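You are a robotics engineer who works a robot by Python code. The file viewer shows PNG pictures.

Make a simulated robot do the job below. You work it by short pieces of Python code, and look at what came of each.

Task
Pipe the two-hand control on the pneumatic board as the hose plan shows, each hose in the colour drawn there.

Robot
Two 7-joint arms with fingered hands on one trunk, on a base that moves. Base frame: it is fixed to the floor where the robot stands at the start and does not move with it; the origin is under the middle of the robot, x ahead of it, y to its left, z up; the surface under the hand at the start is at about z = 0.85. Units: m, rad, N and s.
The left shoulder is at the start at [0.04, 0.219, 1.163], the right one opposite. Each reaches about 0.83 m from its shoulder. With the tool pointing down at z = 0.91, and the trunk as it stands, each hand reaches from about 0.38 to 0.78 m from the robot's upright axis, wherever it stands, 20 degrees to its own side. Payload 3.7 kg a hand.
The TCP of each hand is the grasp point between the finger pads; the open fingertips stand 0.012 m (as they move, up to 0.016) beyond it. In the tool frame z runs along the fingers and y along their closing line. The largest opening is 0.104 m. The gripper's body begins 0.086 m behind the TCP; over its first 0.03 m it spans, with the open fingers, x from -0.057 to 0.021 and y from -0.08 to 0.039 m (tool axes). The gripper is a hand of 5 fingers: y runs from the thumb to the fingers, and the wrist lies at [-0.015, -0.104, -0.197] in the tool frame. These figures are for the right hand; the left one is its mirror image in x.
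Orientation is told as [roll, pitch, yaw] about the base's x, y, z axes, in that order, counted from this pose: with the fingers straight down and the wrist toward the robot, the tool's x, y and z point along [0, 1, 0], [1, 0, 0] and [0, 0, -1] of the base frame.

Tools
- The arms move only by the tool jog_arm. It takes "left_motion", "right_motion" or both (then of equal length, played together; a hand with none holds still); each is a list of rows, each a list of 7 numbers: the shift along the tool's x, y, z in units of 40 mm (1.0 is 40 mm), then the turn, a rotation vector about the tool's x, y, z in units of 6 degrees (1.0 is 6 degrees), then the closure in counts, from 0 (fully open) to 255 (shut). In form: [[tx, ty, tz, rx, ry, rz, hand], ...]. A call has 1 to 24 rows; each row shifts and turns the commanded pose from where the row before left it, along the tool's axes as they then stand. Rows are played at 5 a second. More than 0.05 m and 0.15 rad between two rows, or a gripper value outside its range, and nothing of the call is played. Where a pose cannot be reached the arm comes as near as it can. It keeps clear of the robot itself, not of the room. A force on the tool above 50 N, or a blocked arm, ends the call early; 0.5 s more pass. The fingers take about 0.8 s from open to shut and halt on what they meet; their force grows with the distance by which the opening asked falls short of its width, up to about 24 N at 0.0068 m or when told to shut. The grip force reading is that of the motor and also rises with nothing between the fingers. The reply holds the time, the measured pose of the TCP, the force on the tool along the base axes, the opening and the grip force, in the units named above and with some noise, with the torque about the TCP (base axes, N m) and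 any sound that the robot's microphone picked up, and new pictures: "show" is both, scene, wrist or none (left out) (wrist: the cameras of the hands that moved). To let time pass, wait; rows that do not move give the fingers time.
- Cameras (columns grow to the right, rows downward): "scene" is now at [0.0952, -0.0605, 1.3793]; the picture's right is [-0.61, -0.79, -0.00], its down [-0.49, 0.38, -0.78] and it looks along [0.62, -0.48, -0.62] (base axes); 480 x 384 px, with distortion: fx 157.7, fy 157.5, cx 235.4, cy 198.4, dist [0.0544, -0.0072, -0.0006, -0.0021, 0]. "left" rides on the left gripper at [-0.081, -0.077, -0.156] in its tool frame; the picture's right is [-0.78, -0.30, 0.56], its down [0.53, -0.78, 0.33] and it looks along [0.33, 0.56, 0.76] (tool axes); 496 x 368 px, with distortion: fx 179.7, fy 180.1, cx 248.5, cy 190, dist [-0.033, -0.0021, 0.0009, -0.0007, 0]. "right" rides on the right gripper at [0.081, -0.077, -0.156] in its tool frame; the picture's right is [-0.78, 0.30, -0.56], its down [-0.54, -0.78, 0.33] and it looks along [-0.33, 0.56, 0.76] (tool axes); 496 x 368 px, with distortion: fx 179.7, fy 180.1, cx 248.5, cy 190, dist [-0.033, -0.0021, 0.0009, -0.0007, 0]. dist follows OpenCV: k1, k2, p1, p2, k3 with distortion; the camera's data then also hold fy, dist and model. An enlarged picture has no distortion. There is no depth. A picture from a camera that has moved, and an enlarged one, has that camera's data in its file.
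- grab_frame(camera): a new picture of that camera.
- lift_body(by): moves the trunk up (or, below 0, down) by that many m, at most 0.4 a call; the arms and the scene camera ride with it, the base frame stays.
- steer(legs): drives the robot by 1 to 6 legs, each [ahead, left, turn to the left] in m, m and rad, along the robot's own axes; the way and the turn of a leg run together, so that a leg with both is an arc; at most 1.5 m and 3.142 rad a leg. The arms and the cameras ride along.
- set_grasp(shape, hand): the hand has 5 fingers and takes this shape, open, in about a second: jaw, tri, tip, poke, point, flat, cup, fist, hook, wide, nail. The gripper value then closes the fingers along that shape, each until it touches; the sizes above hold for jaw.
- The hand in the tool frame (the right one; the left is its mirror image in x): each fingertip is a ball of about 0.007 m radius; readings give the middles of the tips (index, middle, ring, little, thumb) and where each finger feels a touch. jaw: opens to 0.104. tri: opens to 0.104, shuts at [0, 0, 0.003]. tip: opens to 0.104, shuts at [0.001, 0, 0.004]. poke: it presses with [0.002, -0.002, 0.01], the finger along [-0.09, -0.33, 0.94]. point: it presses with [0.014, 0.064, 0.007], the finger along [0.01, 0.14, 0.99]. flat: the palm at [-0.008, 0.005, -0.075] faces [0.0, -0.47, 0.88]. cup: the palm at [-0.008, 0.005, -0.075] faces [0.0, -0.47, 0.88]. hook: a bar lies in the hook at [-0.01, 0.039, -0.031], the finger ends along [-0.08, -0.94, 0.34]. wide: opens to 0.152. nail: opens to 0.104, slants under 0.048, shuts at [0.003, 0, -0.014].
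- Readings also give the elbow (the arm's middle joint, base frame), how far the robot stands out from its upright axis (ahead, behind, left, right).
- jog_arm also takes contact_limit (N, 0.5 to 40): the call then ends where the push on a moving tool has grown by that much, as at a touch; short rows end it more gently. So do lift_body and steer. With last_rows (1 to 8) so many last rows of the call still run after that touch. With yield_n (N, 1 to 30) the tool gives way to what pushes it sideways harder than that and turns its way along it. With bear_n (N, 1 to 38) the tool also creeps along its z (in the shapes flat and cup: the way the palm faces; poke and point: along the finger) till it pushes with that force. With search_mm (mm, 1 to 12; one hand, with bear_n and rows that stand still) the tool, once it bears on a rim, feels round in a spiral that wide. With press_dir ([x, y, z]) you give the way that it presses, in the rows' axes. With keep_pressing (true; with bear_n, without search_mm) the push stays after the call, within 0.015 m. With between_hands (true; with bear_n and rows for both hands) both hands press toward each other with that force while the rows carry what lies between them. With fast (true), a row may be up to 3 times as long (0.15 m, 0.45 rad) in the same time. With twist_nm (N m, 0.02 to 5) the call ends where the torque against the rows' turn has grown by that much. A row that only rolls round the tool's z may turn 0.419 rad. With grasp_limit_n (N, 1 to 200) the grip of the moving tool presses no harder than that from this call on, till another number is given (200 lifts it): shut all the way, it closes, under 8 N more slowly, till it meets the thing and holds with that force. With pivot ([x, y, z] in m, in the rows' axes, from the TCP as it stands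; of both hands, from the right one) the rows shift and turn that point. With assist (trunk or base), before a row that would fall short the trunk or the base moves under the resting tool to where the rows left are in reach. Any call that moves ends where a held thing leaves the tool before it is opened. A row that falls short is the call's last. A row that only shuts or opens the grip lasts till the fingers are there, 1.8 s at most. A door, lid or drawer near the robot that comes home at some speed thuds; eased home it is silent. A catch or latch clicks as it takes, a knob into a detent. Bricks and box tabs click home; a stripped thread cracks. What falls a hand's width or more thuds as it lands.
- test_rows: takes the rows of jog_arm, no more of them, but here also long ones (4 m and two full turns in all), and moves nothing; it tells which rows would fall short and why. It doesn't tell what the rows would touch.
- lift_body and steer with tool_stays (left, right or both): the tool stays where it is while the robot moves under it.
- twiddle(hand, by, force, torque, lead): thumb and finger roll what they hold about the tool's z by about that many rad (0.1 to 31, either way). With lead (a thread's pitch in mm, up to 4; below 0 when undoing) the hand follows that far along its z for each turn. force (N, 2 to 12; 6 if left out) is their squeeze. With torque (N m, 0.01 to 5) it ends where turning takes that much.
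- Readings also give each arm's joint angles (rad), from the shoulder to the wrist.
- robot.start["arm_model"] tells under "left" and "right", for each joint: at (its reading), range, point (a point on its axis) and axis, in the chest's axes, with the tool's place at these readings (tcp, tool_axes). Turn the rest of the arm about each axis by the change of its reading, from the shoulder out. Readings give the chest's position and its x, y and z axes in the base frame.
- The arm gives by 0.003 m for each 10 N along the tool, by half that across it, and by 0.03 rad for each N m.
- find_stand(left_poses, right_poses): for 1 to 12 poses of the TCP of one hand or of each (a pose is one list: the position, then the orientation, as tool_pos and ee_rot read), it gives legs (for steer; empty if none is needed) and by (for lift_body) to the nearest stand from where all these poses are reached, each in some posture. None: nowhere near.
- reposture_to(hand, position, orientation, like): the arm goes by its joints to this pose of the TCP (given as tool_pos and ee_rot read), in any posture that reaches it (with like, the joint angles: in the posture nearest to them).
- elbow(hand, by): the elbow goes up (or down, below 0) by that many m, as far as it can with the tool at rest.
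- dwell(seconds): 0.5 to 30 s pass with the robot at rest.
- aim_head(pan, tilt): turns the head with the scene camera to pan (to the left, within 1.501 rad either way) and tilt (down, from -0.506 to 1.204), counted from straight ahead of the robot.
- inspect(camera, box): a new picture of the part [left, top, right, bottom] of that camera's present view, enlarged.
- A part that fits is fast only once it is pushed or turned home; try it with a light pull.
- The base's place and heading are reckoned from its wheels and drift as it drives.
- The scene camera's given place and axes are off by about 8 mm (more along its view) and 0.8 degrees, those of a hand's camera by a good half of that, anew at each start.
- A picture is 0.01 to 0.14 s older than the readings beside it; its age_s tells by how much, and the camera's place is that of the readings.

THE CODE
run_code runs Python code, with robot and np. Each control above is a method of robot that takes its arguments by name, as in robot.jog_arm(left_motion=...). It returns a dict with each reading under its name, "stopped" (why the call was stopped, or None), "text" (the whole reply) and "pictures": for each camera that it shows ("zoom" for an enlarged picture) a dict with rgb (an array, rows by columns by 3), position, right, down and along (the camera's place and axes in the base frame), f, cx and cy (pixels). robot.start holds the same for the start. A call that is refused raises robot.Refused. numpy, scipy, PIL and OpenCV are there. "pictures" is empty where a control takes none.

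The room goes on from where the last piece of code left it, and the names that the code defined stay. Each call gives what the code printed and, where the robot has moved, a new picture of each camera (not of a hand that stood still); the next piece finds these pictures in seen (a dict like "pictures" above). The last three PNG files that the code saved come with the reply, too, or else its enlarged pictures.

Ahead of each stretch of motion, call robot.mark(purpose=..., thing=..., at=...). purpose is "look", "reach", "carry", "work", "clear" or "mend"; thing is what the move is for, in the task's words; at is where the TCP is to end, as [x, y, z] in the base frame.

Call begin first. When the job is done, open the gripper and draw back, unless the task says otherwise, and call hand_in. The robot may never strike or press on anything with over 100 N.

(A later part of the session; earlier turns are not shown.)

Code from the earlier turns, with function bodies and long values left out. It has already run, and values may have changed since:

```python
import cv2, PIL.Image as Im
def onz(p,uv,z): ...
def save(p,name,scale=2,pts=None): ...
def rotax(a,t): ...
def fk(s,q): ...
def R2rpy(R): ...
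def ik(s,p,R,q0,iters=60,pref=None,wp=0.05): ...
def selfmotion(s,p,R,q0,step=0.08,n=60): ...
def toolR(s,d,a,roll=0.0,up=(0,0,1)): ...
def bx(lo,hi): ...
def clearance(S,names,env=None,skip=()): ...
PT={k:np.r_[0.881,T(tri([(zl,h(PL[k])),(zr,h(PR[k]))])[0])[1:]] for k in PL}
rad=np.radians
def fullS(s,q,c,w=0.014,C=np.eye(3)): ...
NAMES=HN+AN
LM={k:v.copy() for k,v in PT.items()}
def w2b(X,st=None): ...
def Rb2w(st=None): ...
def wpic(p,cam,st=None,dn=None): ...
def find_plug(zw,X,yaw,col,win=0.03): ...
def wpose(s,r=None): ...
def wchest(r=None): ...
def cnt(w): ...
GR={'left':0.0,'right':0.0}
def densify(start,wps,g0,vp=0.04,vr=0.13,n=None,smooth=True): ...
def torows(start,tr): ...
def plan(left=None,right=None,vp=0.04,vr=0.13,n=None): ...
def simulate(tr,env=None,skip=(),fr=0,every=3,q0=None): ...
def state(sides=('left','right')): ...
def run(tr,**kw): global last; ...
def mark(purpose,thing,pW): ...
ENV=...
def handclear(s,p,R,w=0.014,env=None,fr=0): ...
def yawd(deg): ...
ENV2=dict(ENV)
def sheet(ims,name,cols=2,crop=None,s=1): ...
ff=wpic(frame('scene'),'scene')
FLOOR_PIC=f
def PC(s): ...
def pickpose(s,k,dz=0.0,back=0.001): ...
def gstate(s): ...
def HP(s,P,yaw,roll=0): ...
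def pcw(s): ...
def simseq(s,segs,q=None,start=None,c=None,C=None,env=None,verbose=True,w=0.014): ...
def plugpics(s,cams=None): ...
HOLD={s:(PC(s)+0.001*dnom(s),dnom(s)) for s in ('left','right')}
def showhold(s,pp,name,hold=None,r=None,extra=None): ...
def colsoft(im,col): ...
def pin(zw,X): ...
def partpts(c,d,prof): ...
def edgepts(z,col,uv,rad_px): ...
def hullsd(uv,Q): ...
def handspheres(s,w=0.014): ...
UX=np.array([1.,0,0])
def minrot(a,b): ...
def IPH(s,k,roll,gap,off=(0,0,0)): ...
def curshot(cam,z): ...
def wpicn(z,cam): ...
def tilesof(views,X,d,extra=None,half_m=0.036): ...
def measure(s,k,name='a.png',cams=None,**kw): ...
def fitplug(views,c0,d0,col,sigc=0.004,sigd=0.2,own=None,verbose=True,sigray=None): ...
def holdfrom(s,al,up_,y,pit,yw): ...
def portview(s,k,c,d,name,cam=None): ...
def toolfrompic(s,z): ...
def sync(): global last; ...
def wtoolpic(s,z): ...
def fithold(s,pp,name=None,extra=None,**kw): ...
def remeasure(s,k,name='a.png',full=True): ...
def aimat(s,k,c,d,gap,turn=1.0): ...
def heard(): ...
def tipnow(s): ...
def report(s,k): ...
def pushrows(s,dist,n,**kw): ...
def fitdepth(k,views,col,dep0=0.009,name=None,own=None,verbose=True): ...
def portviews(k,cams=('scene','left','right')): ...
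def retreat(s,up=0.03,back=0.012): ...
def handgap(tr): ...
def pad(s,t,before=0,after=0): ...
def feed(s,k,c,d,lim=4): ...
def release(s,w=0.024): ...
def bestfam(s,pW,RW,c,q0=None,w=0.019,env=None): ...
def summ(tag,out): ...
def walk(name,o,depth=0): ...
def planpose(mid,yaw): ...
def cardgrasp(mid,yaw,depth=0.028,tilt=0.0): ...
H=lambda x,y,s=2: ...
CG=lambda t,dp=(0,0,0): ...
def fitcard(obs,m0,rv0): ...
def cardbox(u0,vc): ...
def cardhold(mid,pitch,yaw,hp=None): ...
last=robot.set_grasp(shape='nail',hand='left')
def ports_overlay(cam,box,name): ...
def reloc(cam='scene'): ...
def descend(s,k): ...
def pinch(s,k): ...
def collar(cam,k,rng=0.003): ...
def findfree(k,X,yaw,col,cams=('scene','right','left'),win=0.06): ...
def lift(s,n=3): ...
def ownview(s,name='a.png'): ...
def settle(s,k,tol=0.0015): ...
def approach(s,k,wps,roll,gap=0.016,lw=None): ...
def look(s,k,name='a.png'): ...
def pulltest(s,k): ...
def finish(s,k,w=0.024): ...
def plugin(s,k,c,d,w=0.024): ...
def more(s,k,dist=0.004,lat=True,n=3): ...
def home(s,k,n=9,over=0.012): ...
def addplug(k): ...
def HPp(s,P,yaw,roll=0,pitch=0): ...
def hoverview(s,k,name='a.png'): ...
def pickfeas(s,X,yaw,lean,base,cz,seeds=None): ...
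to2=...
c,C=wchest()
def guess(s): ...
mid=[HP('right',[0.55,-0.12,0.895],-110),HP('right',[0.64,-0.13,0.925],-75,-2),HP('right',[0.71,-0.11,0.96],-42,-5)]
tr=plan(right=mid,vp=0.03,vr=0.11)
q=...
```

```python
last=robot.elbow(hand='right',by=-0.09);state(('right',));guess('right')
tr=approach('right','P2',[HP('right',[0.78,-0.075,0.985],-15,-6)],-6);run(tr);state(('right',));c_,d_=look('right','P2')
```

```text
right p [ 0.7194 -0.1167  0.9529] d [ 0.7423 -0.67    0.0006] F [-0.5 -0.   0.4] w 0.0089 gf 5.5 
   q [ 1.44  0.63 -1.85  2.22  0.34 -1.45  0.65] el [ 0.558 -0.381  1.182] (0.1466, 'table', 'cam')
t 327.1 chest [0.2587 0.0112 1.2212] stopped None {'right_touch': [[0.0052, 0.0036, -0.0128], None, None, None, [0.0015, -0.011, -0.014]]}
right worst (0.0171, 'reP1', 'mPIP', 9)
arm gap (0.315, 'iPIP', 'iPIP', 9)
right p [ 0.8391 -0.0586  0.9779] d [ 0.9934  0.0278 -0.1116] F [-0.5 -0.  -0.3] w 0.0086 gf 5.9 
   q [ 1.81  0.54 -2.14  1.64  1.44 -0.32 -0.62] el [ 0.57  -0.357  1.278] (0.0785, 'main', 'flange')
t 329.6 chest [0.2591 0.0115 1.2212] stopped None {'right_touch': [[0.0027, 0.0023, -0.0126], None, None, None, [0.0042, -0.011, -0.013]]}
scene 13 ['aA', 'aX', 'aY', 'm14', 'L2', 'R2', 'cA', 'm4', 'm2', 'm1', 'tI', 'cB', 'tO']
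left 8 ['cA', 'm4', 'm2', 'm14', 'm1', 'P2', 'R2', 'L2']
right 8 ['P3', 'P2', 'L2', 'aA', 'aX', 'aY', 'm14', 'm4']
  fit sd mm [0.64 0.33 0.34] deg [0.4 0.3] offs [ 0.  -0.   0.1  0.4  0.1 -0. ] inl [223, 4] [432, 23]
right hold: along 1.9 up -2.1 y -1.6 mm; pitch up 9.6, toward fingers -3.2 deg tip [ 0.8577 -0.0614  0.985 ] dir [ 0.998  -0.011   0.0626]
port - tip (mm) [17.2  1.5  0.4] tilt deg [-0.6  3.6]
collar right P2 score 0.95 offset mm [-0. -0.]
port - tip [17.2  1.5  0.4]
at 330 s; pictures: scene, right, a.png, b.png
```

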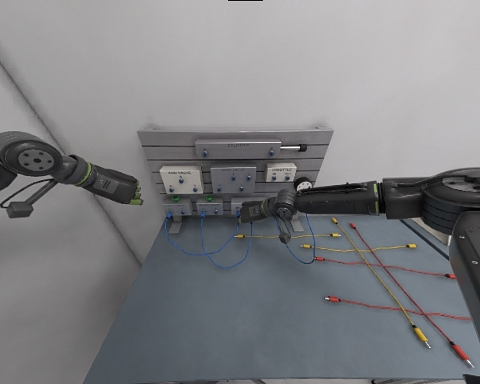

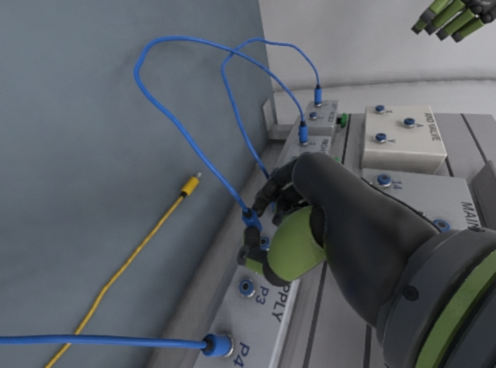

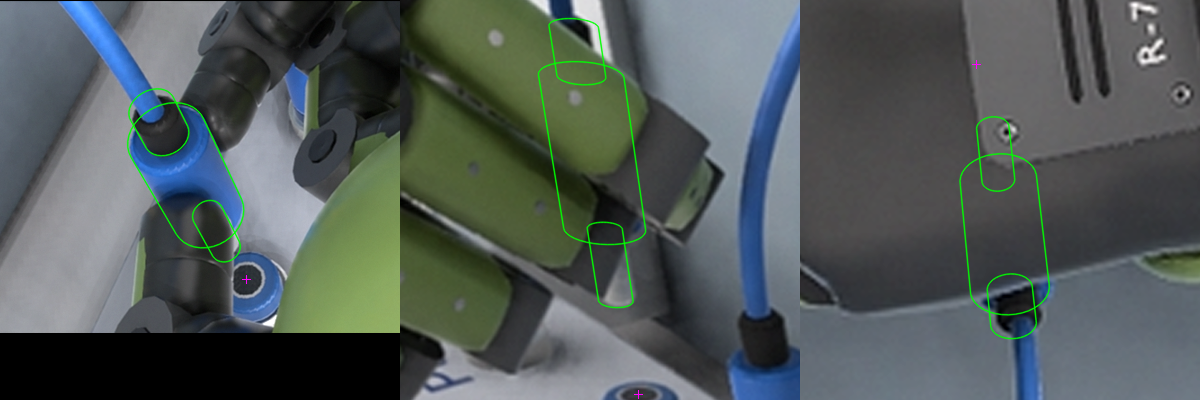

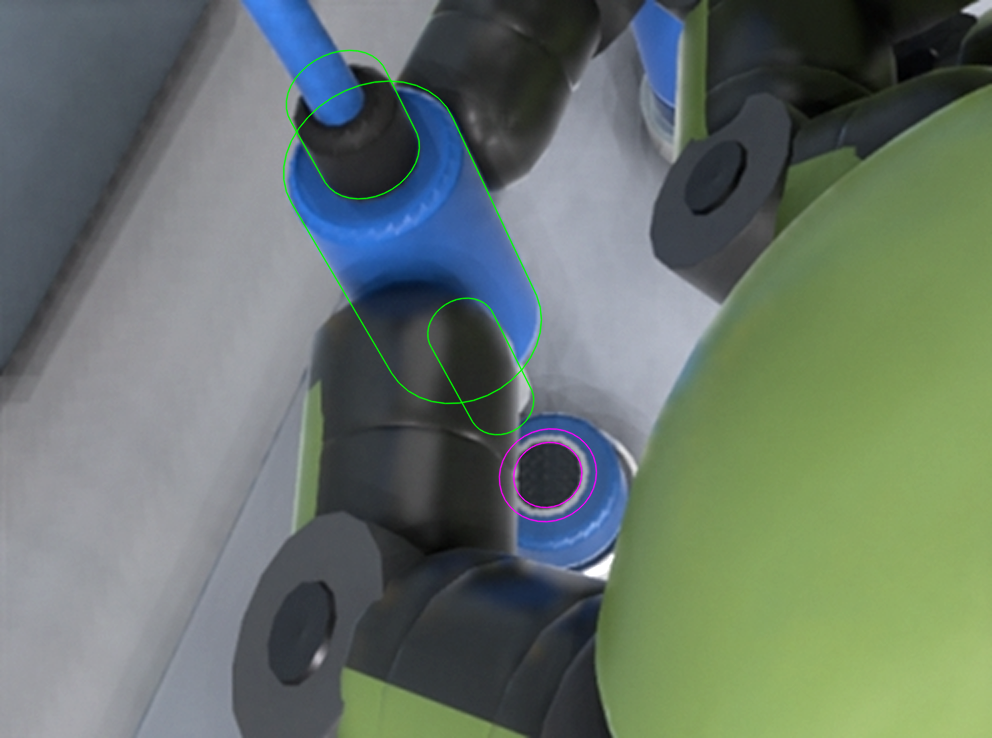

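```python
print(handclear('right',*aimat('right','P2',c_,d_,-0.018),w=0.012))
ok=plugin('right','P2',c_,d_,w=0.021);print(ok);state(('right',))
fitdepth('P2',portviews('P2'),'b',name='a.png')
```

```text
(0.0045, 'sup', 'rPIP')
STOPPED stopped in row 9 (right hand): the force on the tool changed by as much as was asked; the commanded pose now lies on the row's line, as far along as the tool got
t 332.3 depth 5.7 lat [ 1.2 -1.2] F [-2.6 -1.   0.7] gf 10.0 [] stopped in row 9 (right hand): the force on the tool changed by as much as was asked; the commanded pose now lies on the row's line, as far along as the tool got
STOPPED stopped in row 9 (right hand): the force on the tool changed by as much as was asked; the commanded pose now lies on the row's line, as far along as the tool got
t 334.7 depth 14.1 lat [0.6 1.8] F [-5.  -1.7  3.3] gf 24.0 [] stopped in row 9 (right hand): the force on the tool changed by as much as was asked; the commanded pose now lies on the row's line, as far along as the tool got
NO SNAP
334.7 right gf 24.0 w 0.0044 tips [0.0034, 0.0075, -0.0126] [0.0078, -0.0153, -0.0142] touch [[0.0027, 0.003, -0.0068], None, None, None, [0.0046, -0.0099, -0.0082]]
False
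right p [ 0.8708 -0.0569  0.9796] d [ 0.9841  0.0328 -0.1748] F [-5.  -1.7  3.3] w 0.0044 gf 24.0 
   q [ 1.69  0.5  -1.96  1.42  1.81 -0.48 -1.05] el [ 0.579 -0.346  1.249] (0.0395, 'main', 'flange')
t 334.7 chest [0.2581 0.0107 1.2215] stopped stopped in row 9 (right hand): the force on the tool changed by as much as was asked; the commanded pose now lies on the row's line, as far along as the tool got {'right_touch': [[0.0027, 0.003, -0.0068], None, None, None, [0.0046, -0.0099, -0.0082]]}
depth on axis mm 7.0
at 335 s; pictures: scene, right, a.png
```

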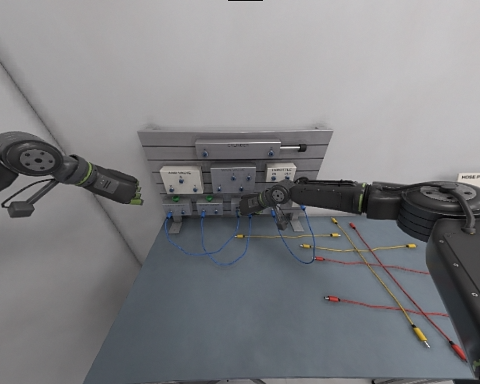

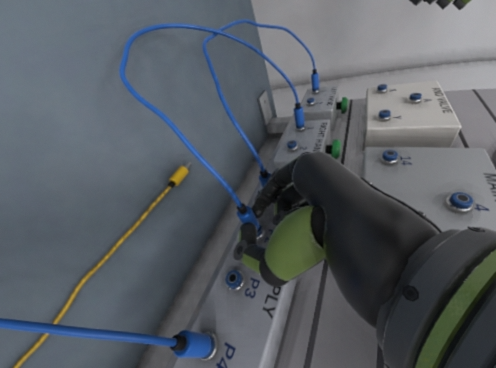

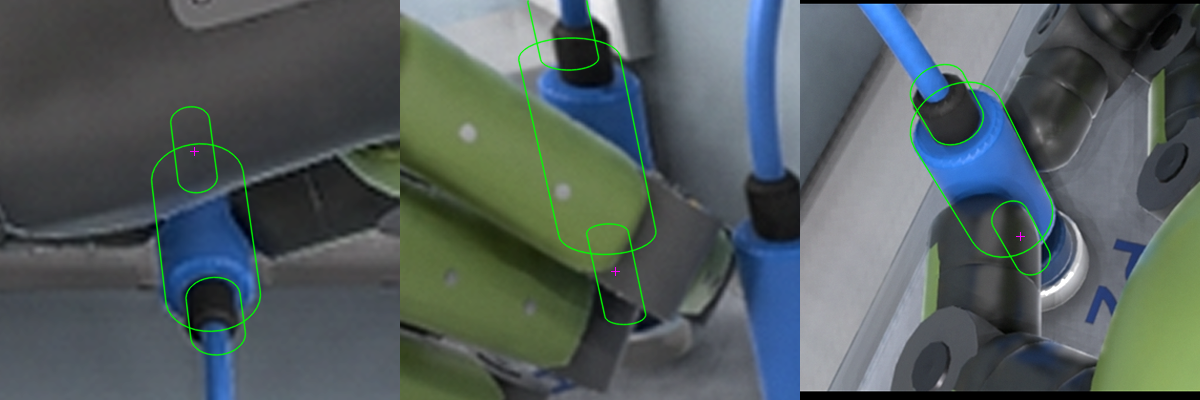

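```python
V=portviews('P2')
ims=[cv2.resize(np.clip(v[1]['rgb']*1.2,0,255).astype(np.uint8),(720,560),interpolation=cv2.INTER_CUBIC) for v in V]
sheet(ims+[ims[0]*0],'a.png')
pp=plugpics('right');h0=HOLD['right'];c2,d2=fithold('right',pp,'b.png',LM['P2']);print('tip-port',(c2+0.026*d2-LM['P2'])*1e3,np.degrees(d2[1:]));HOLD['right']=h0
```

```text
fit sd mm [0.38 0.27 0.3 ] deg [0.8 0.5] offs [ 0.1  0.  -0.   0.6 -0.1 -0.   0.3  0.4 -0. ] inl [213, 20, 26] [516, 71, 62]
right hold: along -2.6 up -4.5 y -2.6 mm; pitch up 17.7, toward fingers -11.0 deg tip [ 0.8837 -0.0638  0.9898] dir [ 0.9799 -0.1279  0.153 ]
tip-port [ 8.7758 -3.9345  4.4399] [-7.3293  8.7647]
at 335 s; pictures: a.png, b.png
```

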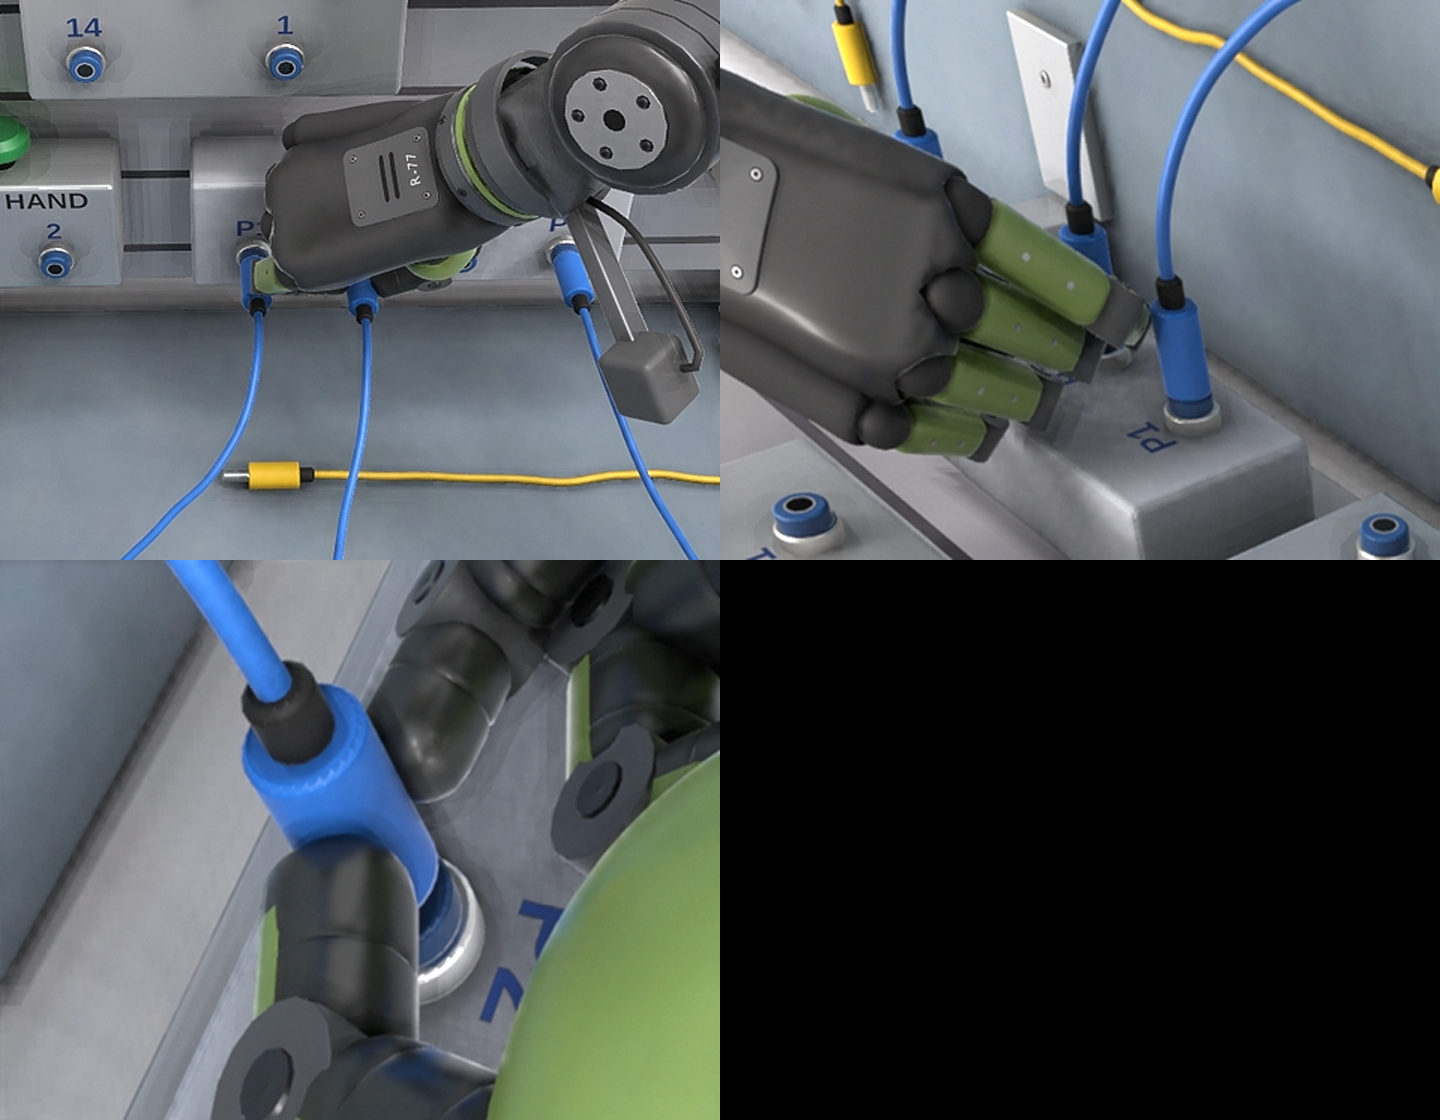

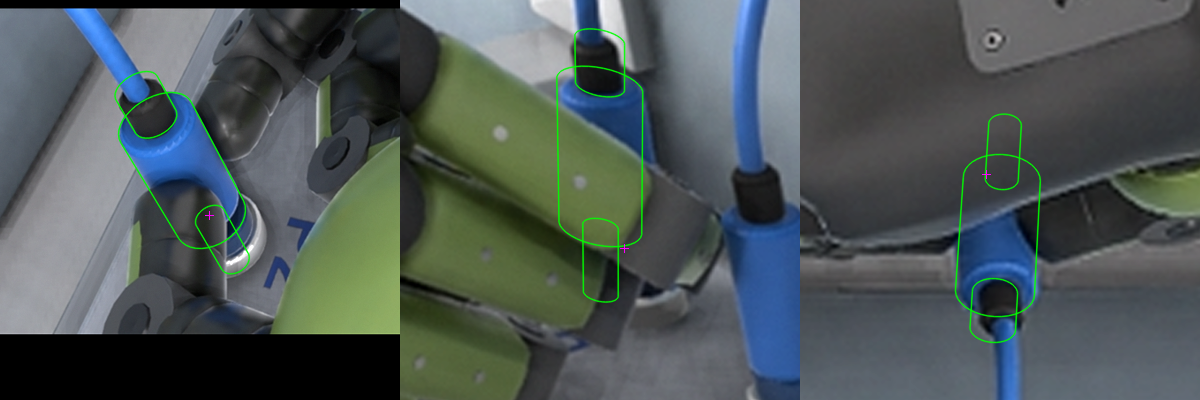

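```python
s='right';k='P2';print('pinch - port',(pcw(s)-LM[k])*1e3)
HOLD[s]=holdfrom(s,3,0.5,-1.0,3,-1.5)
goal=IPH(s,k,-4,-0.008);print('shift',(goal[0]+goal[1]@PC(s)-pcw(s))*1e3)
mark('mend','blue hose at AIR SUPPLY P2: new grip',goal[0])
p,R=wpose(s);g=cnt(0.018)
# the arm is loaded by 5 N: the commanded pose lies about 2.5 mm ahead of the measured one
tr={s:[(p-UX*0.0015,R,g)]*2+[(a,b,g) for a,b,_ in densify((p-UX*0.0015,R),[(goal[0]-UX*0.002,goal[1])],g,n=3)]}
run(tr);sync();gstate(s);print('pinch - port',(pcw(s)-LM[k])*1e3, 'goal',(goal[0]+goal[1]@PC(s)-LM[k])*1e3)
fitdepth('P2',portviews('P2'),'b',name='a.png');ownview(s,'b.png')
```

```text
pinch - port [-13.4728   2.482    4.1757]
shift [-7.5743 -1.5872 -4.5807]
336.1 right gf 0.1 w 0.0213 tips [0.0028, 0.0179, -0.0137] [0.0019, -0.0171, -0.0146] touch [[-0.0004, 0.0434, -0.0209], None, None, None, None]
pinch - port [-20.6253   0.2385  -2.8828] goal [-21.0472   0.8948  -0.4051]
depth on axis mm 8.5
at 336 s; pictures: scene, right, a.png, b.png
```

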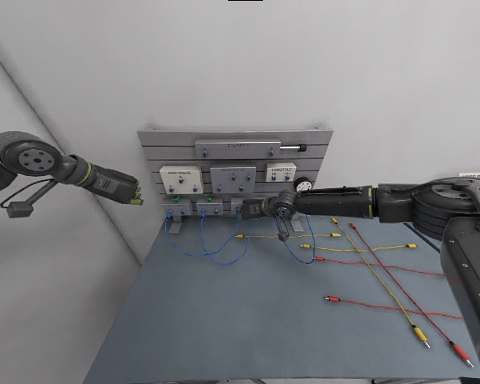

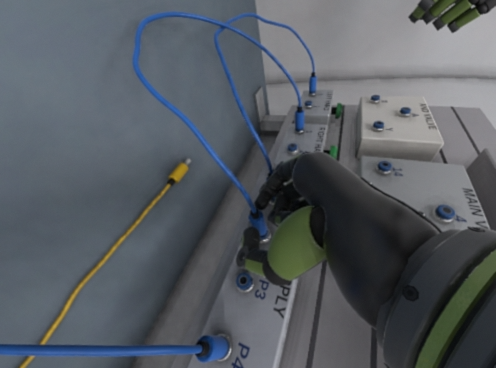

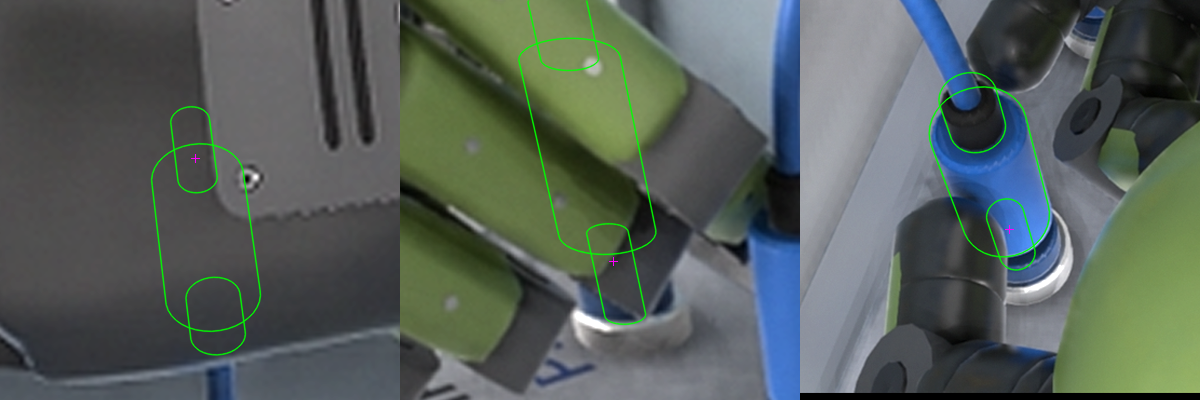

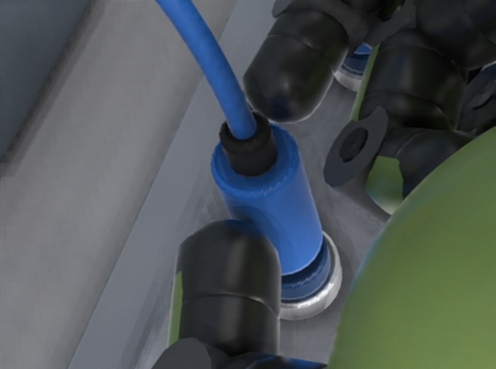

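```python
p,R=wpose(s);run({s:[(p+[0,0,0.0018],R,g),(p+[0,0,0.0018],R,255.),(p+[0,0,0.0018],R,255.)]},grasp_limit_n=24);sync();gstate(s)
p,R=wpose(s);HOLD[s]=(R.T@(LM[k]+UX*(0.0085-0.026)-p),R.T@UX);print('pinch - port',(pcw(s)-LM[k])*1e3,np.round(Rb2w()@last[s+'_contact_force'],1))
mark('work','blue hose into AIR SUPPLY P2',p+UX*0.005)
ok=finish(s,k,0.021);print(ok)
fitdepth('P2',portviews('P2'),'b',name='a.png')
```

```text
337.8 right gf 11.1 w 0.0073 tips [0.0046, 0.0086, -0.0142] [0.0034, -0.0141, -0.0155] touch [[0.0015, 0.0049, -0.0144], None, None, None, [0.0028, -0.0077, -0.0148]]
pinch - port [-20.9466   0.9253  -2.6119] [ 0.5 -0.8 -0.2]
STOPPED stopped in row 9 (right hand): the force on the tool changed by as much as was asked; the commanded pose now lies on the row's line, as far along as the tool got
t 340.3 depth 14.9 lat [0.1 0.6] F [-5.4 -2.6 -0.2] gf 23.9 ['heard: snap'] stopped in row 9 (right hand): the force on the tool changed by as much as was asked; the commanded pose now lies on the row's line, as far along as the tool got
t 341.8 depth 13.1 lat [-0.5  1.6] F [ 6.8 -1.1 -0.7] gf 23.8 [] None
342.9 right gf 0.0 w 0.023 tips [0.003, 0.0167, -0.0142] [0.0021, -0.0194, -0.015] touch [[0.0017, 0.0435, -0.0223], None, None, None, None]
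True
depth on axis mm 12.0
at 343 s; pictures: scene, right, a.png
```

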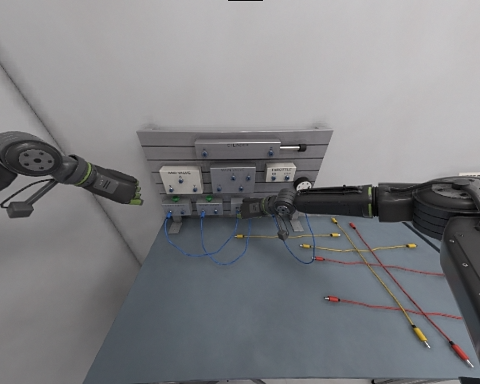

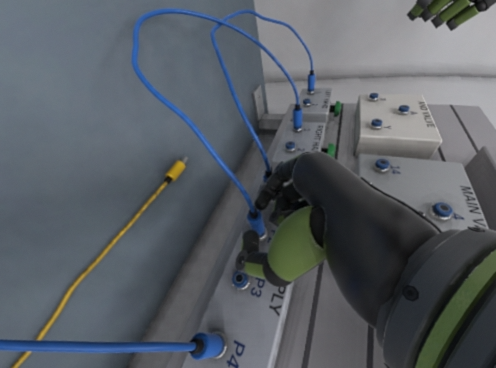

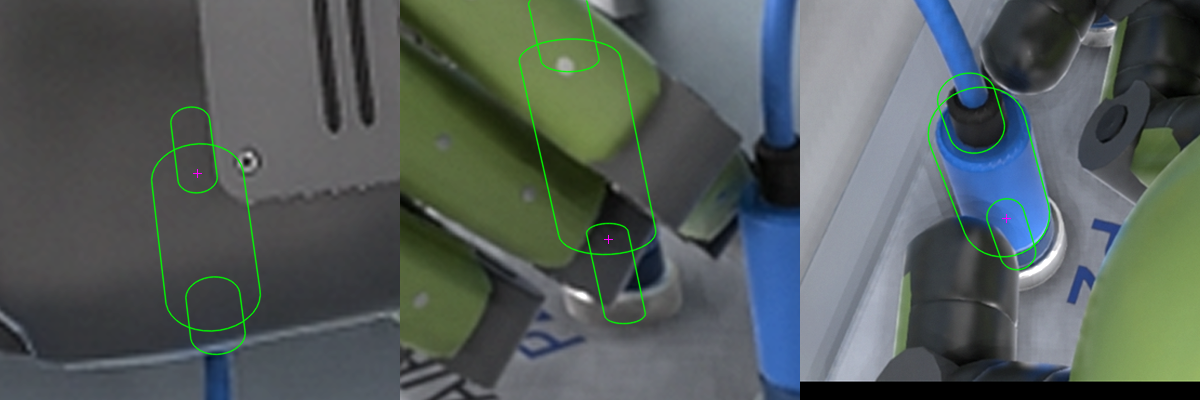

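```python
addplug('P2')
for k in PT: ENV['fit'+k]=bx(LM[k]+[0,-0.0065,-0.0065],LM[k]+[0.011,0.0065,0.0065])
save(FLOOR_PIC,'a.png',2.5)
for st in (2,3): 
    zw=wpic(FLOOR_PIC,'scene',st);print(st,zw['position'],onz(zw,(240,192),0.007))
print('upper+fore',[np.linalg.norm(fk('left',np.array([0,0,0,x,0,0,0]))[2][5]-fk('left',np.array([0,0,0,x,0,0,0]))[2][1]) for x in (0.035,0.2,0.3,0.4,0.5,0.7)], fk('left',np.zeros(7))[2])
print({k:(np.round(v[0],2),np.round(v[1],2)) for k,v in ENV2.items() if k in('table','wall','bin','wood')})
```

```text
2 [-0.1191 -0.0123  1.447 ] [0.1779 0.4472 0.007 ]
3 [-0.1195 -0.0122  1.447 ] [0.1763 0.448  0.007 ]
upper+fore [np.float64(0.6105926861522127), np.float64(0.6109336794216158), np.float64(0.6091199637616654), np.float64(0.6057862194760715), np.float64(0.6009408199973457), np.float64(0.5867675129549216)] [[ 0.0392  0.1529  0.0003]
 [ 0.0392  0.2214  0.0001]
 [ 0.0393  0.2212 -0.095 ]
 [ 0.0594  0.2208 -0.317 ]
 [ 0.0394  0.2205 -0.4107]
 [ 0.0395  0.2202 -0.6098]
 [ 0.0396  0.2201 -0.6648]]
{'table': (array([ 0.7 , -0.23,  0.84]), array([0.28, 0.59, 0.02])), 'wall': (array([0.5 , 0.66, 1.5 ]), array([1.5 , 0.03, 1.5 ])), 'wood': (array([-1.03,  0.26,  0.46]), array([0.47, 0.36, 0.46])), 'bin': (array([-0.28,  0.45,  0.22]), array([0.19, 0.18, 0.22]))}
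at 343 s; pictures: a.png
```

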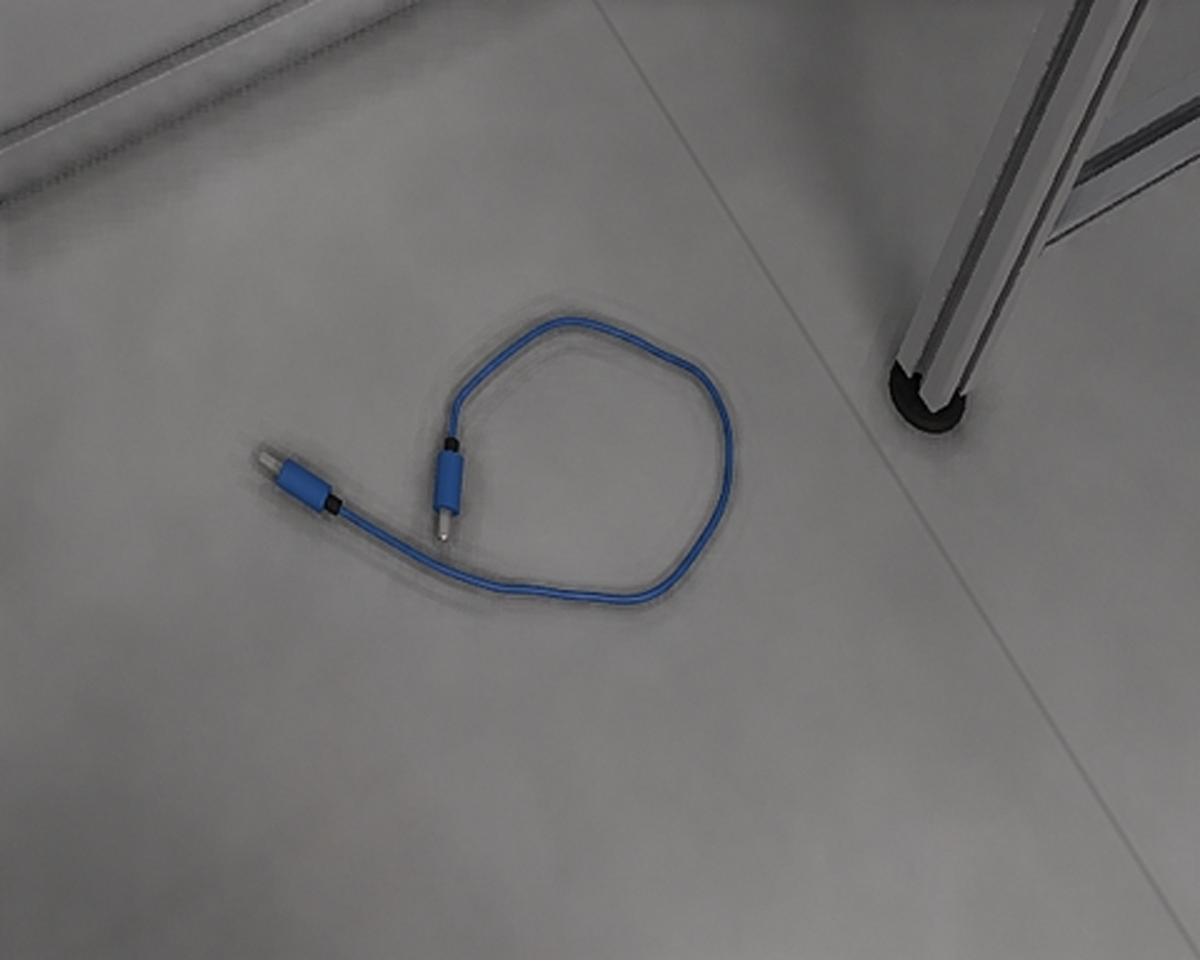

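```python
zw=wpic(FLOOR_PIC,'scene',3)
X1=onz(zw,H(303,485,2.5),0.007);r1=find_plug(zw,X1,rad(120),'b');print(r1[0],np.degrees(r1[1]),r1[2:])
X2=onz(zw,H(449,482,2.5),0.007);r2=find_plug(zw,X2,rad(-115),'b');print(r2[0],np.degrees(r2[1]),r2[2:])
print('leg',onz(zw,H(928,400,2.5),0.01),'skirting',onz(zw,H(200,110,2.5),0.0))
BX,BY=r1[0],np.degrees(r1[1])
ENV['bin']=ENV2['bin'];ENV['leg']=bx(np.array([0.445,0.30,0]),np.array([0.495,0.35,0.82]));ENV['apron']=bx(np.array([0.44,-0.82,0.76]),np.array([0.98,0.36,0.83]))
def floorpose(X,yaw,lean,dz=0.0,s='left'):
    R=toolR(s,yawd(yaw),rad(lean));return np.array(X)-0.002*yawd(yaw)-R@PC(s)+[0,0,dz],R
for lean in (35,30,25,20):
    p,R=floorpose(BX,BY,lean);Hs=handspheres('left',0.02);S=p+Hs[:,:3]@R.T;wr=S[22];best=None
    for u in np.arange(-0.05,0.3,0.01):
        for v in np.arange(-0.2,0.1,0.005):
            cl=(np.linalg.norm(S[:,:2]-[u,v],axis=1)-Hs[:,3]).min()-0.28
            if np.hypot(max(u+0.09,0),0.27-v)<0.32 or np.hypot(u-0.47,v-0.325)<0.34: continue
            dh=np.linalg.norm(wr[:2]-[u,v])-0.225;rm=0.611-np.hypot(dh,0.764-wr[2])
            sc_=min(cl-0.02,rm*4)
            if best is None or sc_>best[0]: best=(sc_,u,v,cl,rm,np.degrees(np.arctan2(wr[1]-v,wr[0]-u))-80)
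    print(lean,'wrist',np.round(wr,3),'stand u %.3f v %.3f clear %.3f reach margin %.4f heading %.1f'%best[1:])
```

```text
[0.0217 0.4707 0.007 ] 141.02671695194755 (np.float64(0.0002735101490402268), np.float64(-7.147460770244337e-05))
[0.0969 0.4605 0.007 ] -110.59664341830533 (np.float64(0.00038615222965908294), np.float64(-0.00029005452361561765))
leg [0.3603 0.456  0.01  ] skirting [0.0016 0.6744 0.    ]
35 wrist [0.029 0.332 0.167] stand u 0.050 v -0.020 clear 0.023 reach margin 0.0006 heading 13.3
30 wrist [0.018 0.341 0.174] stand u 0.050 v -0.025 clear 0.037 reach margin 0.0045 heading 14.9
25 wrist [0.007 0.35  0.18 ] stand u 0.030 v -0.030 clear 0.051 reach margin 0.0070 heading 13.5
20 wrist [-0.005  0.36   0.185] stand u 0.030 v -0.030 clear 0.057 reach margin 0.0088 heading 15.2
at 343 s; pictures: none, as the robot has not moved
```

```python
print(FLOOR_PIC.keys());zw=FLOOR_PIC
X1=onz(zw,H(303,485,2.5),0.007);r1=find_plug(zw,X1,rad(120),'b');print(r1[0],np.degrees(r1[1]),r1[2:])
X2=onz(zw,H(449,482,2.5),0.007);r2=find_plug(zw,X2,rad(-115),'b');print(r2[0],np.degrees(r2[1]),r2[2:])
print('leg',onz(zw,H(928,400,2.5),0.01),'skirting',onz(zw,H(200,110,2.5),0.0))
BX,BY=r1[0],np.degrees(r1[1])
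print('bin corners',[np.round(onz(ff,H(*uv,3),z_),2) for uv,z_ in (((612,872),0.4),((650,1000),0.4),((455,1130),0.4),((645,1035),0.0),((640,1060),0.0))])
def standsearch(BX,BY,leans=(35,30,25,20)):
  for lean in leans:
    p,R=floorpose(BX,BY,lean);Hs=handspheres('left',0.02);S=p+Hs[:,:3]@R.T;wr=S[22];best=None
    for u in np.arange(-0.05,0.3,0.01):
        for v in np.arange(-0.2,0.1,0.005):
            cl=(np.linalg.norm(S[:,:2]-[u,v],axis=1)-Hs[:,3]).min()-0.28
            if np.hypot(max(u+0.09,0),0.27-v)<0.32 or np.hypot(u-0.47,v-0.325)<0.34: continue
            dh=np.linalg.norm(wr[:2]-[u,v])-0.225;rm=0.611-np.hypot(dh,0.764-wr[2])
            sc_=min(cl-0.02,rm*4)
            if best is None or sc_>best[0]: best=(sc_,u,v,cl,rm,np.degrees(np.arctan2(wr[1]-v,wr[0]-u))-80)
    print(lean,'wrist',np.round(wr,3),'stand u %.3f v %.3f clear %.3f reach margin %.4f heading %.1f'%best[1:])
standsearch(BX,BY)
for lean in (35,30,25,15):
    p,R=floorpose(BX,BY,lean);r_=robot.find_stand(left_poses=[w2b(p).tolist()+R2rpy(Rb2w().T@R).tolist()]);print(lean,{k:v for k,v in r_.items() if k in('legs','by','text')})
```

```text
dict_keys(['position', 'right', 'down', 'along', 'f', 'cx', 'cy', 'age_s', 'rgb', 'cam', 'raw'])
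[0.1595 0.4357 0.007 ] 124.05283358944604 (np.float64(0.00027320801489851324), np.float64(-0.00011174997361169348))
[0.2283 0.404  0.007 ] -127.65587364341867 (np.float64(0.0003838544864910162), np.float64(-0.00032906465813851965))
leg [0.4784 0.3227 0.01  ] skirting [0.1999 0.6353 0.    ]
bin corners [array([-0.1 ,  0.51,  0.4 ]), array([-0.1 ,  0.29,  0.4 ]), array([-0.4 ,  0.28,  0.4 ]), array([-0.13,  0.34,  0.  ]), array([-0.15,  0.31,  0.  ])]
35 wrist [0.126 0.301 0.167] stand u 0.090 v -0.050 clear 0.022 reach margin 0.0006 heading 4.1
30 wrist [0.118 0.313 0.174] stand u 0.030 v -0.045 clear 0.038 reach margin 0.0042 heading -3.9
25 wrist [0.11  0.325 0.18 ] stand u 0.010 v -0.040 clear 0.048 reach margin 0.0077 heading -5.3
20 wrist [0.101 0.338 0.185] stand u 0.010 v -0.040 clear 0.056 reach margin 0.0096 heading -3.6
35 {'text': 'legs: None\nby: None', 'legs': None, 'by': None}
30 {'text': 'legs: None\nby: None', 'legs': None, 'by': None}
25 {'text': 'legs: None\nby: None', 'legs': None, 'by': None}
15 {'text': 'legs: None\nby: None', 'legs': None, 'by': None}
at 343 s; pictures: scene
```

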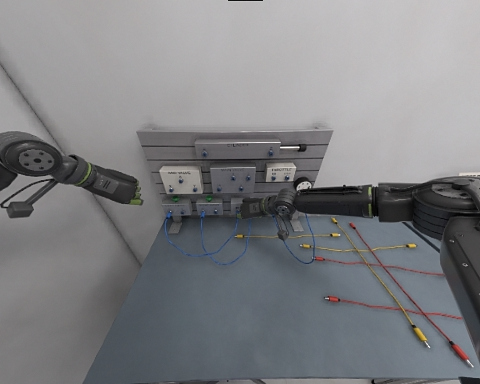

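```python
def reltest(s,pW,RW,base):
    c,C=wchest();Cb=rotax([0,0,1],rad(base[2]));Ch=rotax([0,0,1],np.arctan2(C[1,0],C[0,0]));Q=Ch@Cb.T
    p=Q@(pW-[base[0],base[1],0])+[c[0],c[1],0];t=robot.test_rows(**{s+'_motion':torows(wpose(s),[(p,Q@RW,GR[s])])})['text'];return t
for lean,base in ((30,(0.06,-0.05,0)),(25,(0.06,-0.05,0)),(20,(0.06,-0.05,0)),(10,(0.05,-0.03,0)),(0,(0.03,-0.02,0))):
    p,R=floorpose(BX,BY,lean);print(lean,base,reltest('left',p,R,base)[:700],'\n')
```

```text
30 (0.06, -0.05, 0) left hand would fall short: row 1 (row 1: the arm is stretched; short by 0.509 m and 0.977 rad; no clear posture reaches the last pose from here; with assist the robot looks for a place from which the rows are in reach)
left fingertips at the last pose, as now bent (base frame): [[0.483, 0.38, 0.007], [0.462, 0.366, 0.041], [0.456, 0.374, 0.057], [0.453, 0.38, 0.067], [0.445, 0.367, 0.008]] 

25 (0.06, -0.05, 0) left hand would fall short: row 1 (row 1: the arm is stretched; short by 0.507 m and 0.96 rad; the last pose is in reach with the trunk moved by -0.45 m; with assist the robot looks for a place from which the rows are in reach)
left fingertips at the last pose, as now bent (base frame): [[0.482, 0.38, 0.007], [0.461, 0.369, 0.041], [0.455, 0.378, 0.056], [0.451, 0.385, 0.066], [0.445, 0.367, 0.008]] 

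20 (0.06, -0.05, 0) left hand would fall short: row 1 (row 1: the arm is stretched; short by 0.505 m and 0.977 rad; the last pose is in reach with the trunk moved by -0.45 m; with assist the robot looks for a place from which the rows are in reach)
left fingertips at the last pose, as now bent (base frame): [[0.483, 0.38, 0.007], [0.46, 0.372, 0.042], [0.453, 0.382, 0.055], [0.45, 0.389, 0.065], [0.445, 0.367, 0.008]] 

10 (0.05, -0.03, 0) left hand would fall short: row 1 (row 1: the arm is stretched; short by 0.5 m and 0.995 rad; the last pose is in reach with the trunk moved by -0.45 m; with assist the robot looks for a place from which the rows are in reach)
left fingertips at the last pose, as now bent (base frame): [[0.487, 0.358, 0.007], [0.462, 0.355, 0.041], [0.455, 0.368, 0.053], [0.451, 0.377, 0.061], [0.449, 0.345, 0.008]] 

0 (0.03, -0.02, 0) left hand would fall short: row 1 (row 1: the arm is stretched; short by 0.5 m and 1.03 rad; the last pose is in reach with the trunk moved by -0.45 m; with assist the robot looks for a place from which the rows are in reach)
left fingertips at the last pose, as now bent (base frame): [[0.503, 0.343, 0.007], [0.477, 0.346, 0.04], [0.469, 0.36, 0.049], [0.465, 0.37, 0.055], [0.465, 0.331, 0.008]]
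at 343 s; pictures: scene
```

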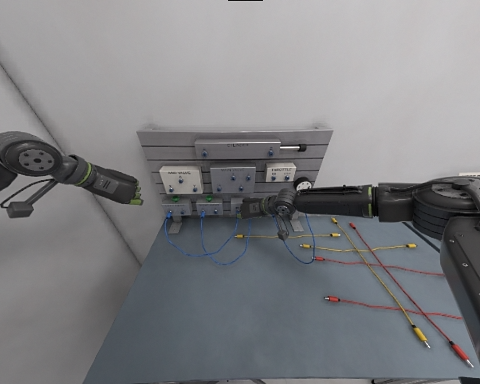

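```python
for lean in (20,15):
    p,R=floorpose(BX,BY,lean)
    print(lean,[(v,'ok' if 'is in reach' in reltest('left',p,R,(0.07,v,0)) else '-') for v in (-0.10,-0.08,-0.06,-0.04,-0.02,0.0,0.02)])
def HL(s,P,yaw,lean,roll=0,pitch=0):
    d=yawd(yaw)*np.cos(rad(pitch))+np.array([0,0,np.sin(rad(pitch))]);R=toolR(s,d,rad(lean),rad(roll));return (np.array(P,float)-R@PC(s),R)
c,C=wchest();S1=np.array([0.07,-0.04]);dxy=S1-c[:2]
rup=[retreat('right'),HP('right',[0.76,-0.12,1.10],0,-5),HPp('right',[0.70,-0.27,1.43],0,5,20)]
q=simseq('right',[rup,('drive',*dxy)]);S,Ps=fullS('right',q,np.r_[S1,0.764],0.02,C);print('right, trunk down',clearance(S,NAMES),np.round(Ps[3],2))
ldown=[HL('left',[0.42,0.40,1.08],55,38,-10),HL('left',[0.27,0.45,0.85],100,22),HL('left',[0.17,0.44,0.66],120,18),HL('left',[BX[0],BX[1],0.55],BY,18)]
q=simseq('left',[('drive',*dxy)]+[[w] for w in ldown],w=0.02)
for cz in (1.0,0.85,0.764): S,Ps=fullS('left',q,np.r_[S1,cz],0.02,C);print(cz,clearance(S,NAMES),np.round(Ps[3],2),np.round(S[0,:3],3))
c2=np.r_[S1,0.764];q2=simseq('left',[[floorpose(BX,BY,18)]],q=q,start=(ldown[-1][0]-[0,0,c[2]-0.764],ldown[-1][1]),c=c2,C=C)
```

```text
20 [(-0.1, '-'), (-0.08, '-'), (-0.06, 'ok'), (-0.04, 'ok'), (-0.02, 'ok'), (0.0, 'ok'), (0.02, 'ok')]
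15 [(-0.1, '-'), (-0.08, '-'), (-0.06, '-'), (-0.04, 'ok'), (-0.02, 'ok'), (0.0, 'ok'), (0.02, 'ok')]
  right n16 [ 2.57  1.25 -1.74  1.75  2.2  -0.99 -1.32] el [ 0.36 -0.5   1.32] min|q6| 0.29 lim 0.40 dq 0.13 e 0.000 (0.0035, 'plP2', 'ttip') (0.0643, 'main', 'flange')
  drive -> [ 0.07 -0.04  1.22] (0.4247, 'cyl', 'itip')
right, trunk down (0.1144, 'table', 'ttip') [ 0.17 -0.55  0.86]
  drive -> [ 0.07 -0.04  1.22] (0.0931, 'wall', 'elbow')
  left n11 [ 2.06  1.88 -1.83  2.38  1.12 -1.24 -0.33] el [0.05 0.49 1.18] min|q6| 1.07 lim 0.13 dq 0.15 e 0.000 (0.203, 'wall', 'tIP') (0.0664, 'wall', 'elbow')
  left n10 [ 2.03  2.55 -2.5   2.3   0.26 -0.86  0.33] el [-0.11  0.37  1.09] min|q6| 0.86 lim 0.02 dq 0.12 e 0.000 (0.1118, 'table', 'iPIP') (0.0788, 'wall', 'elbow')
  left n8 [ 2.05  2.55 -2.55  1.99 -0.51 -0.69  1.15] el [-0.11  0.37  1.09] min|q6| 0.69 lim 0.02 dq 0.13 e 0.292 (0.0251, 'wall', 'lPIP') (0.0915, 'wall', 'flange')
  left n5 [ 2.19  2.55 -2.55  1.83 -0.82 -0.68  1.37] el [-0.09  0.37  1.06] min|q6| 0.68 lim 0.02 dq 0.09 e 0.449 (-0.0251, 'wall', 'itip') (0.0512, 'wall', 'flange')
1.0 (-0.0251, 'wall', 'itip') [-0.09  0.37  0.84] [0.285 0.648 0.66 ]
0.85 (-0.0251, 'wall', 'itip') [-0.09  0.37  0.69] [0.285 0.648 0.51 ]
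0.764 (-0.0251, 'wall', 'itip') [-0.09  0.37  0.6 ] [0.285 0.648 0.424]
  left n5 [ 2.32  2.55 -2.55  1.66 -1.05 -0.64  1.5 ] el [-0.06  0.37  0.58] min|q6| 0.64 lim 0.02 dq 0.07 e 0.553 (-0.0436, 'wall', 'rPIP') (0.0203, 'wall', 'flange')
at 343 s; pictures: scene
```

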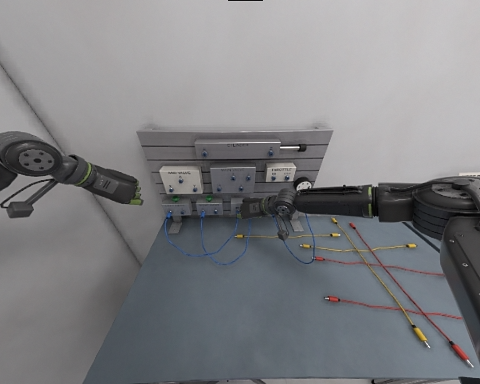

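```python
S1=np.array([0.07,-0.025]);dxy=S1-c[:2]
def lowelbow(s,p,R,q,cc,dz):
    fam=selfmotion(s,C.T@(p-cc),C.T@R,q,0.08,40);z0=fullS(s,q,cc,0.02,C)[1][3][2]
    return min(fam,key=lambda qq:abs(fullS(s,qq,cc,0.02,C)[1][3][2]-(z0+dz)))
l1=[HL('left',[0.72,0.33,1.02],40,35,-10),HL('left',[0.66,0.36,0.93],80,25,5)]
q=simseq('left',[l1,('drive',*dxy)],w=0.02);c1=np.r_[S1,c[2]];st1=(l1[-1][0]+np.r_[dxy,0],l1[-1][1])
ldown=[HL('left',[0.34,0.42,0.90],95,20,10),HL('left',[0.27,0.44,0.76],108,18,5),HL('left',[0.19,0.44,0.63],120,18),HL('left',[BX[0],BX[1],0.535],BY,18)]
for dz in (0,-0.08,-0.16):
    print(dz);qq=lowelbow('left',*st1,q,c1,dz);qq=simseq('left',[[w] for w in ldown],q=qq,start=st1,c=c1,C=C,w=0.02)
    for cz in (0.764,): S,Ps=fullS('left',qq,np.r_[S1,cz],0.02,C);print(cz,clearance(S,NAMES),np.round(Ps[3],2),np.round(S[0,:3],3))
```

```text
left n15 [ 1.51  1.4  -2.04  2.33  0.27 -1.14  1.09] el [0.37 0.54 1.21] min|q6| 0.93 lim 0.19 dq 0.20 e 0.000 (0.0712, 'table', 'ttip') (0.0253, 'wall', 'elbow')
  drive -> [ 0.07 -0.02  1.22] (0.0603, 'wall', 'elbow')
0
  left n7 [ 1.36  1.93 -2.22  2.42 -0.2  -0.9   1.37] el [0.02 0.5  1.23] min|q6| 0.90 lim 0.08 dq 0.10 e 0.000 (0.0604, 'table', 'itip') (0.0514, 'wall', 'elbow')
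  left n6 [ 1.11  1.46 -2.55  2.09 -0.45 -1.18  2.16] el [0.15 0.51 1.18] min|q6| 0.91 lim 0.02 dq 0.22 e 0.000 (0.0834, 'table', 'iPIP') (0.0516, 'wall', 'elbow')
  left n6 [ 0.67  1.01 -2.48  1.67 -0.26 -1.26  2.66] el [0.21 0.46 1.07] min|q6| 1.22 lim 0.02 dq 0.12 e 0.000 (0.1336, 'table', 'iPIP') (0.0587, 'wall', 'elbow')
  left n5 [ 0.39  0.73 -2.39  1.19 -0.15 -1.13  2.84] el [0.19 0.4  0.99] min|q6| 1.13 lim 0.10 dq 0.14 e 0.000 (0.1465, 'wall', 'lPIP') (0.1159, 'wall', 'elbow')
0.764 (0.1369, 'bin', 'wrist') [0.19 0.4  0.53] [0.177 0.448 0.078]
-0.08
  left n7 [-0.2   1.92 -0.97  2.42 -0.4  -1.06  1.98] el [0.14 0.5  1.31] min|q6| 1.04 lim 0.08 dq 0.29 e 0.000 (0.0604, 'table', 'itip') (0.0524, 'wall', 'elbow')
  left n6 [-0.3   1.5  -1.06  2.09 -0.47 -1.13  2.03] el [0.11 0.51 1.18] min|q6| 1.08 lim 0.11 dq 0.10 e 0.000 (0.0834, 'table', 'iPIP') (0.0516, 'wall', 'elbow')
  left n6 [-0.33  1.13 -1.1   1.67 -0.49 -1.07  2.14] el [0.07 0.47 1.07] min|q6| 1.07 lim 0.46 dq 0.10 e 0.000 (0.1336, 'table', 'iPIP') (0.0558, 'wall', 'elbow')
  left n5 [-0.28  0.82 -1.12  1.2  -0.61 -0.93  2.27] el [0.06 0.42 1.  ] min|q6| 0.93 lim 0.73 dq 0.14 e 0.000 (0.1465, 'wall', 'lPIP') (0.0963, 'wall', 'elbow')
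0.764 (0.1092, 'bin', 'elbow') [0.06 0.42 0.54] [0.177 0.448 0.078]
-0.16
  left n7 [-1.06  0.76  0.59  2.42  0.15 -0.88  0.57] el [-0.07  0.42  1.1 ] min|q6| 0.88 lim 0.08 dq 0.23 e 0.000 (0.0604, 'table', 'itip') (0.091, 'wall', 'elbow')
  left n6 [-0.94  0.47  0.34  2.09 -0.14 -0.7   0.64] el [-0.1   0.35  1.04] min|q6| 0.70 lim 0.10 dq 0.08 e 0.000 (0.0834, 'table', 'iPIP') (0.1482, 'wall', 'elbow')
  left n6 [-0.79  0.2   0.32  1.67 -0.39 -0.5   0.73] el [-0.09  0.27  0.99] min|q6| 0.50 lim 0.22 dq 0.10 e 0.000 (0.1336, 'table', 'iPIP') (0.1806, 'table', 'flange')
  left n5 [-0.53  0.    0.54  1.19 -0.74 -0.16  0.8 ] el [-0.04  0.21  0.94] min|q6| 0.16 lim 0.39 dq 0.14 e 0.000 (0.1465, 'wall', 'lPIP') (0.197, 'wall', 'flange')
0.764 (0.0235, 'bin', 'elbow') [-0.04  0.21  0.48] [0.177 0.448 0.078]
at 343 s; pictures: none, as the robot has not moved
```

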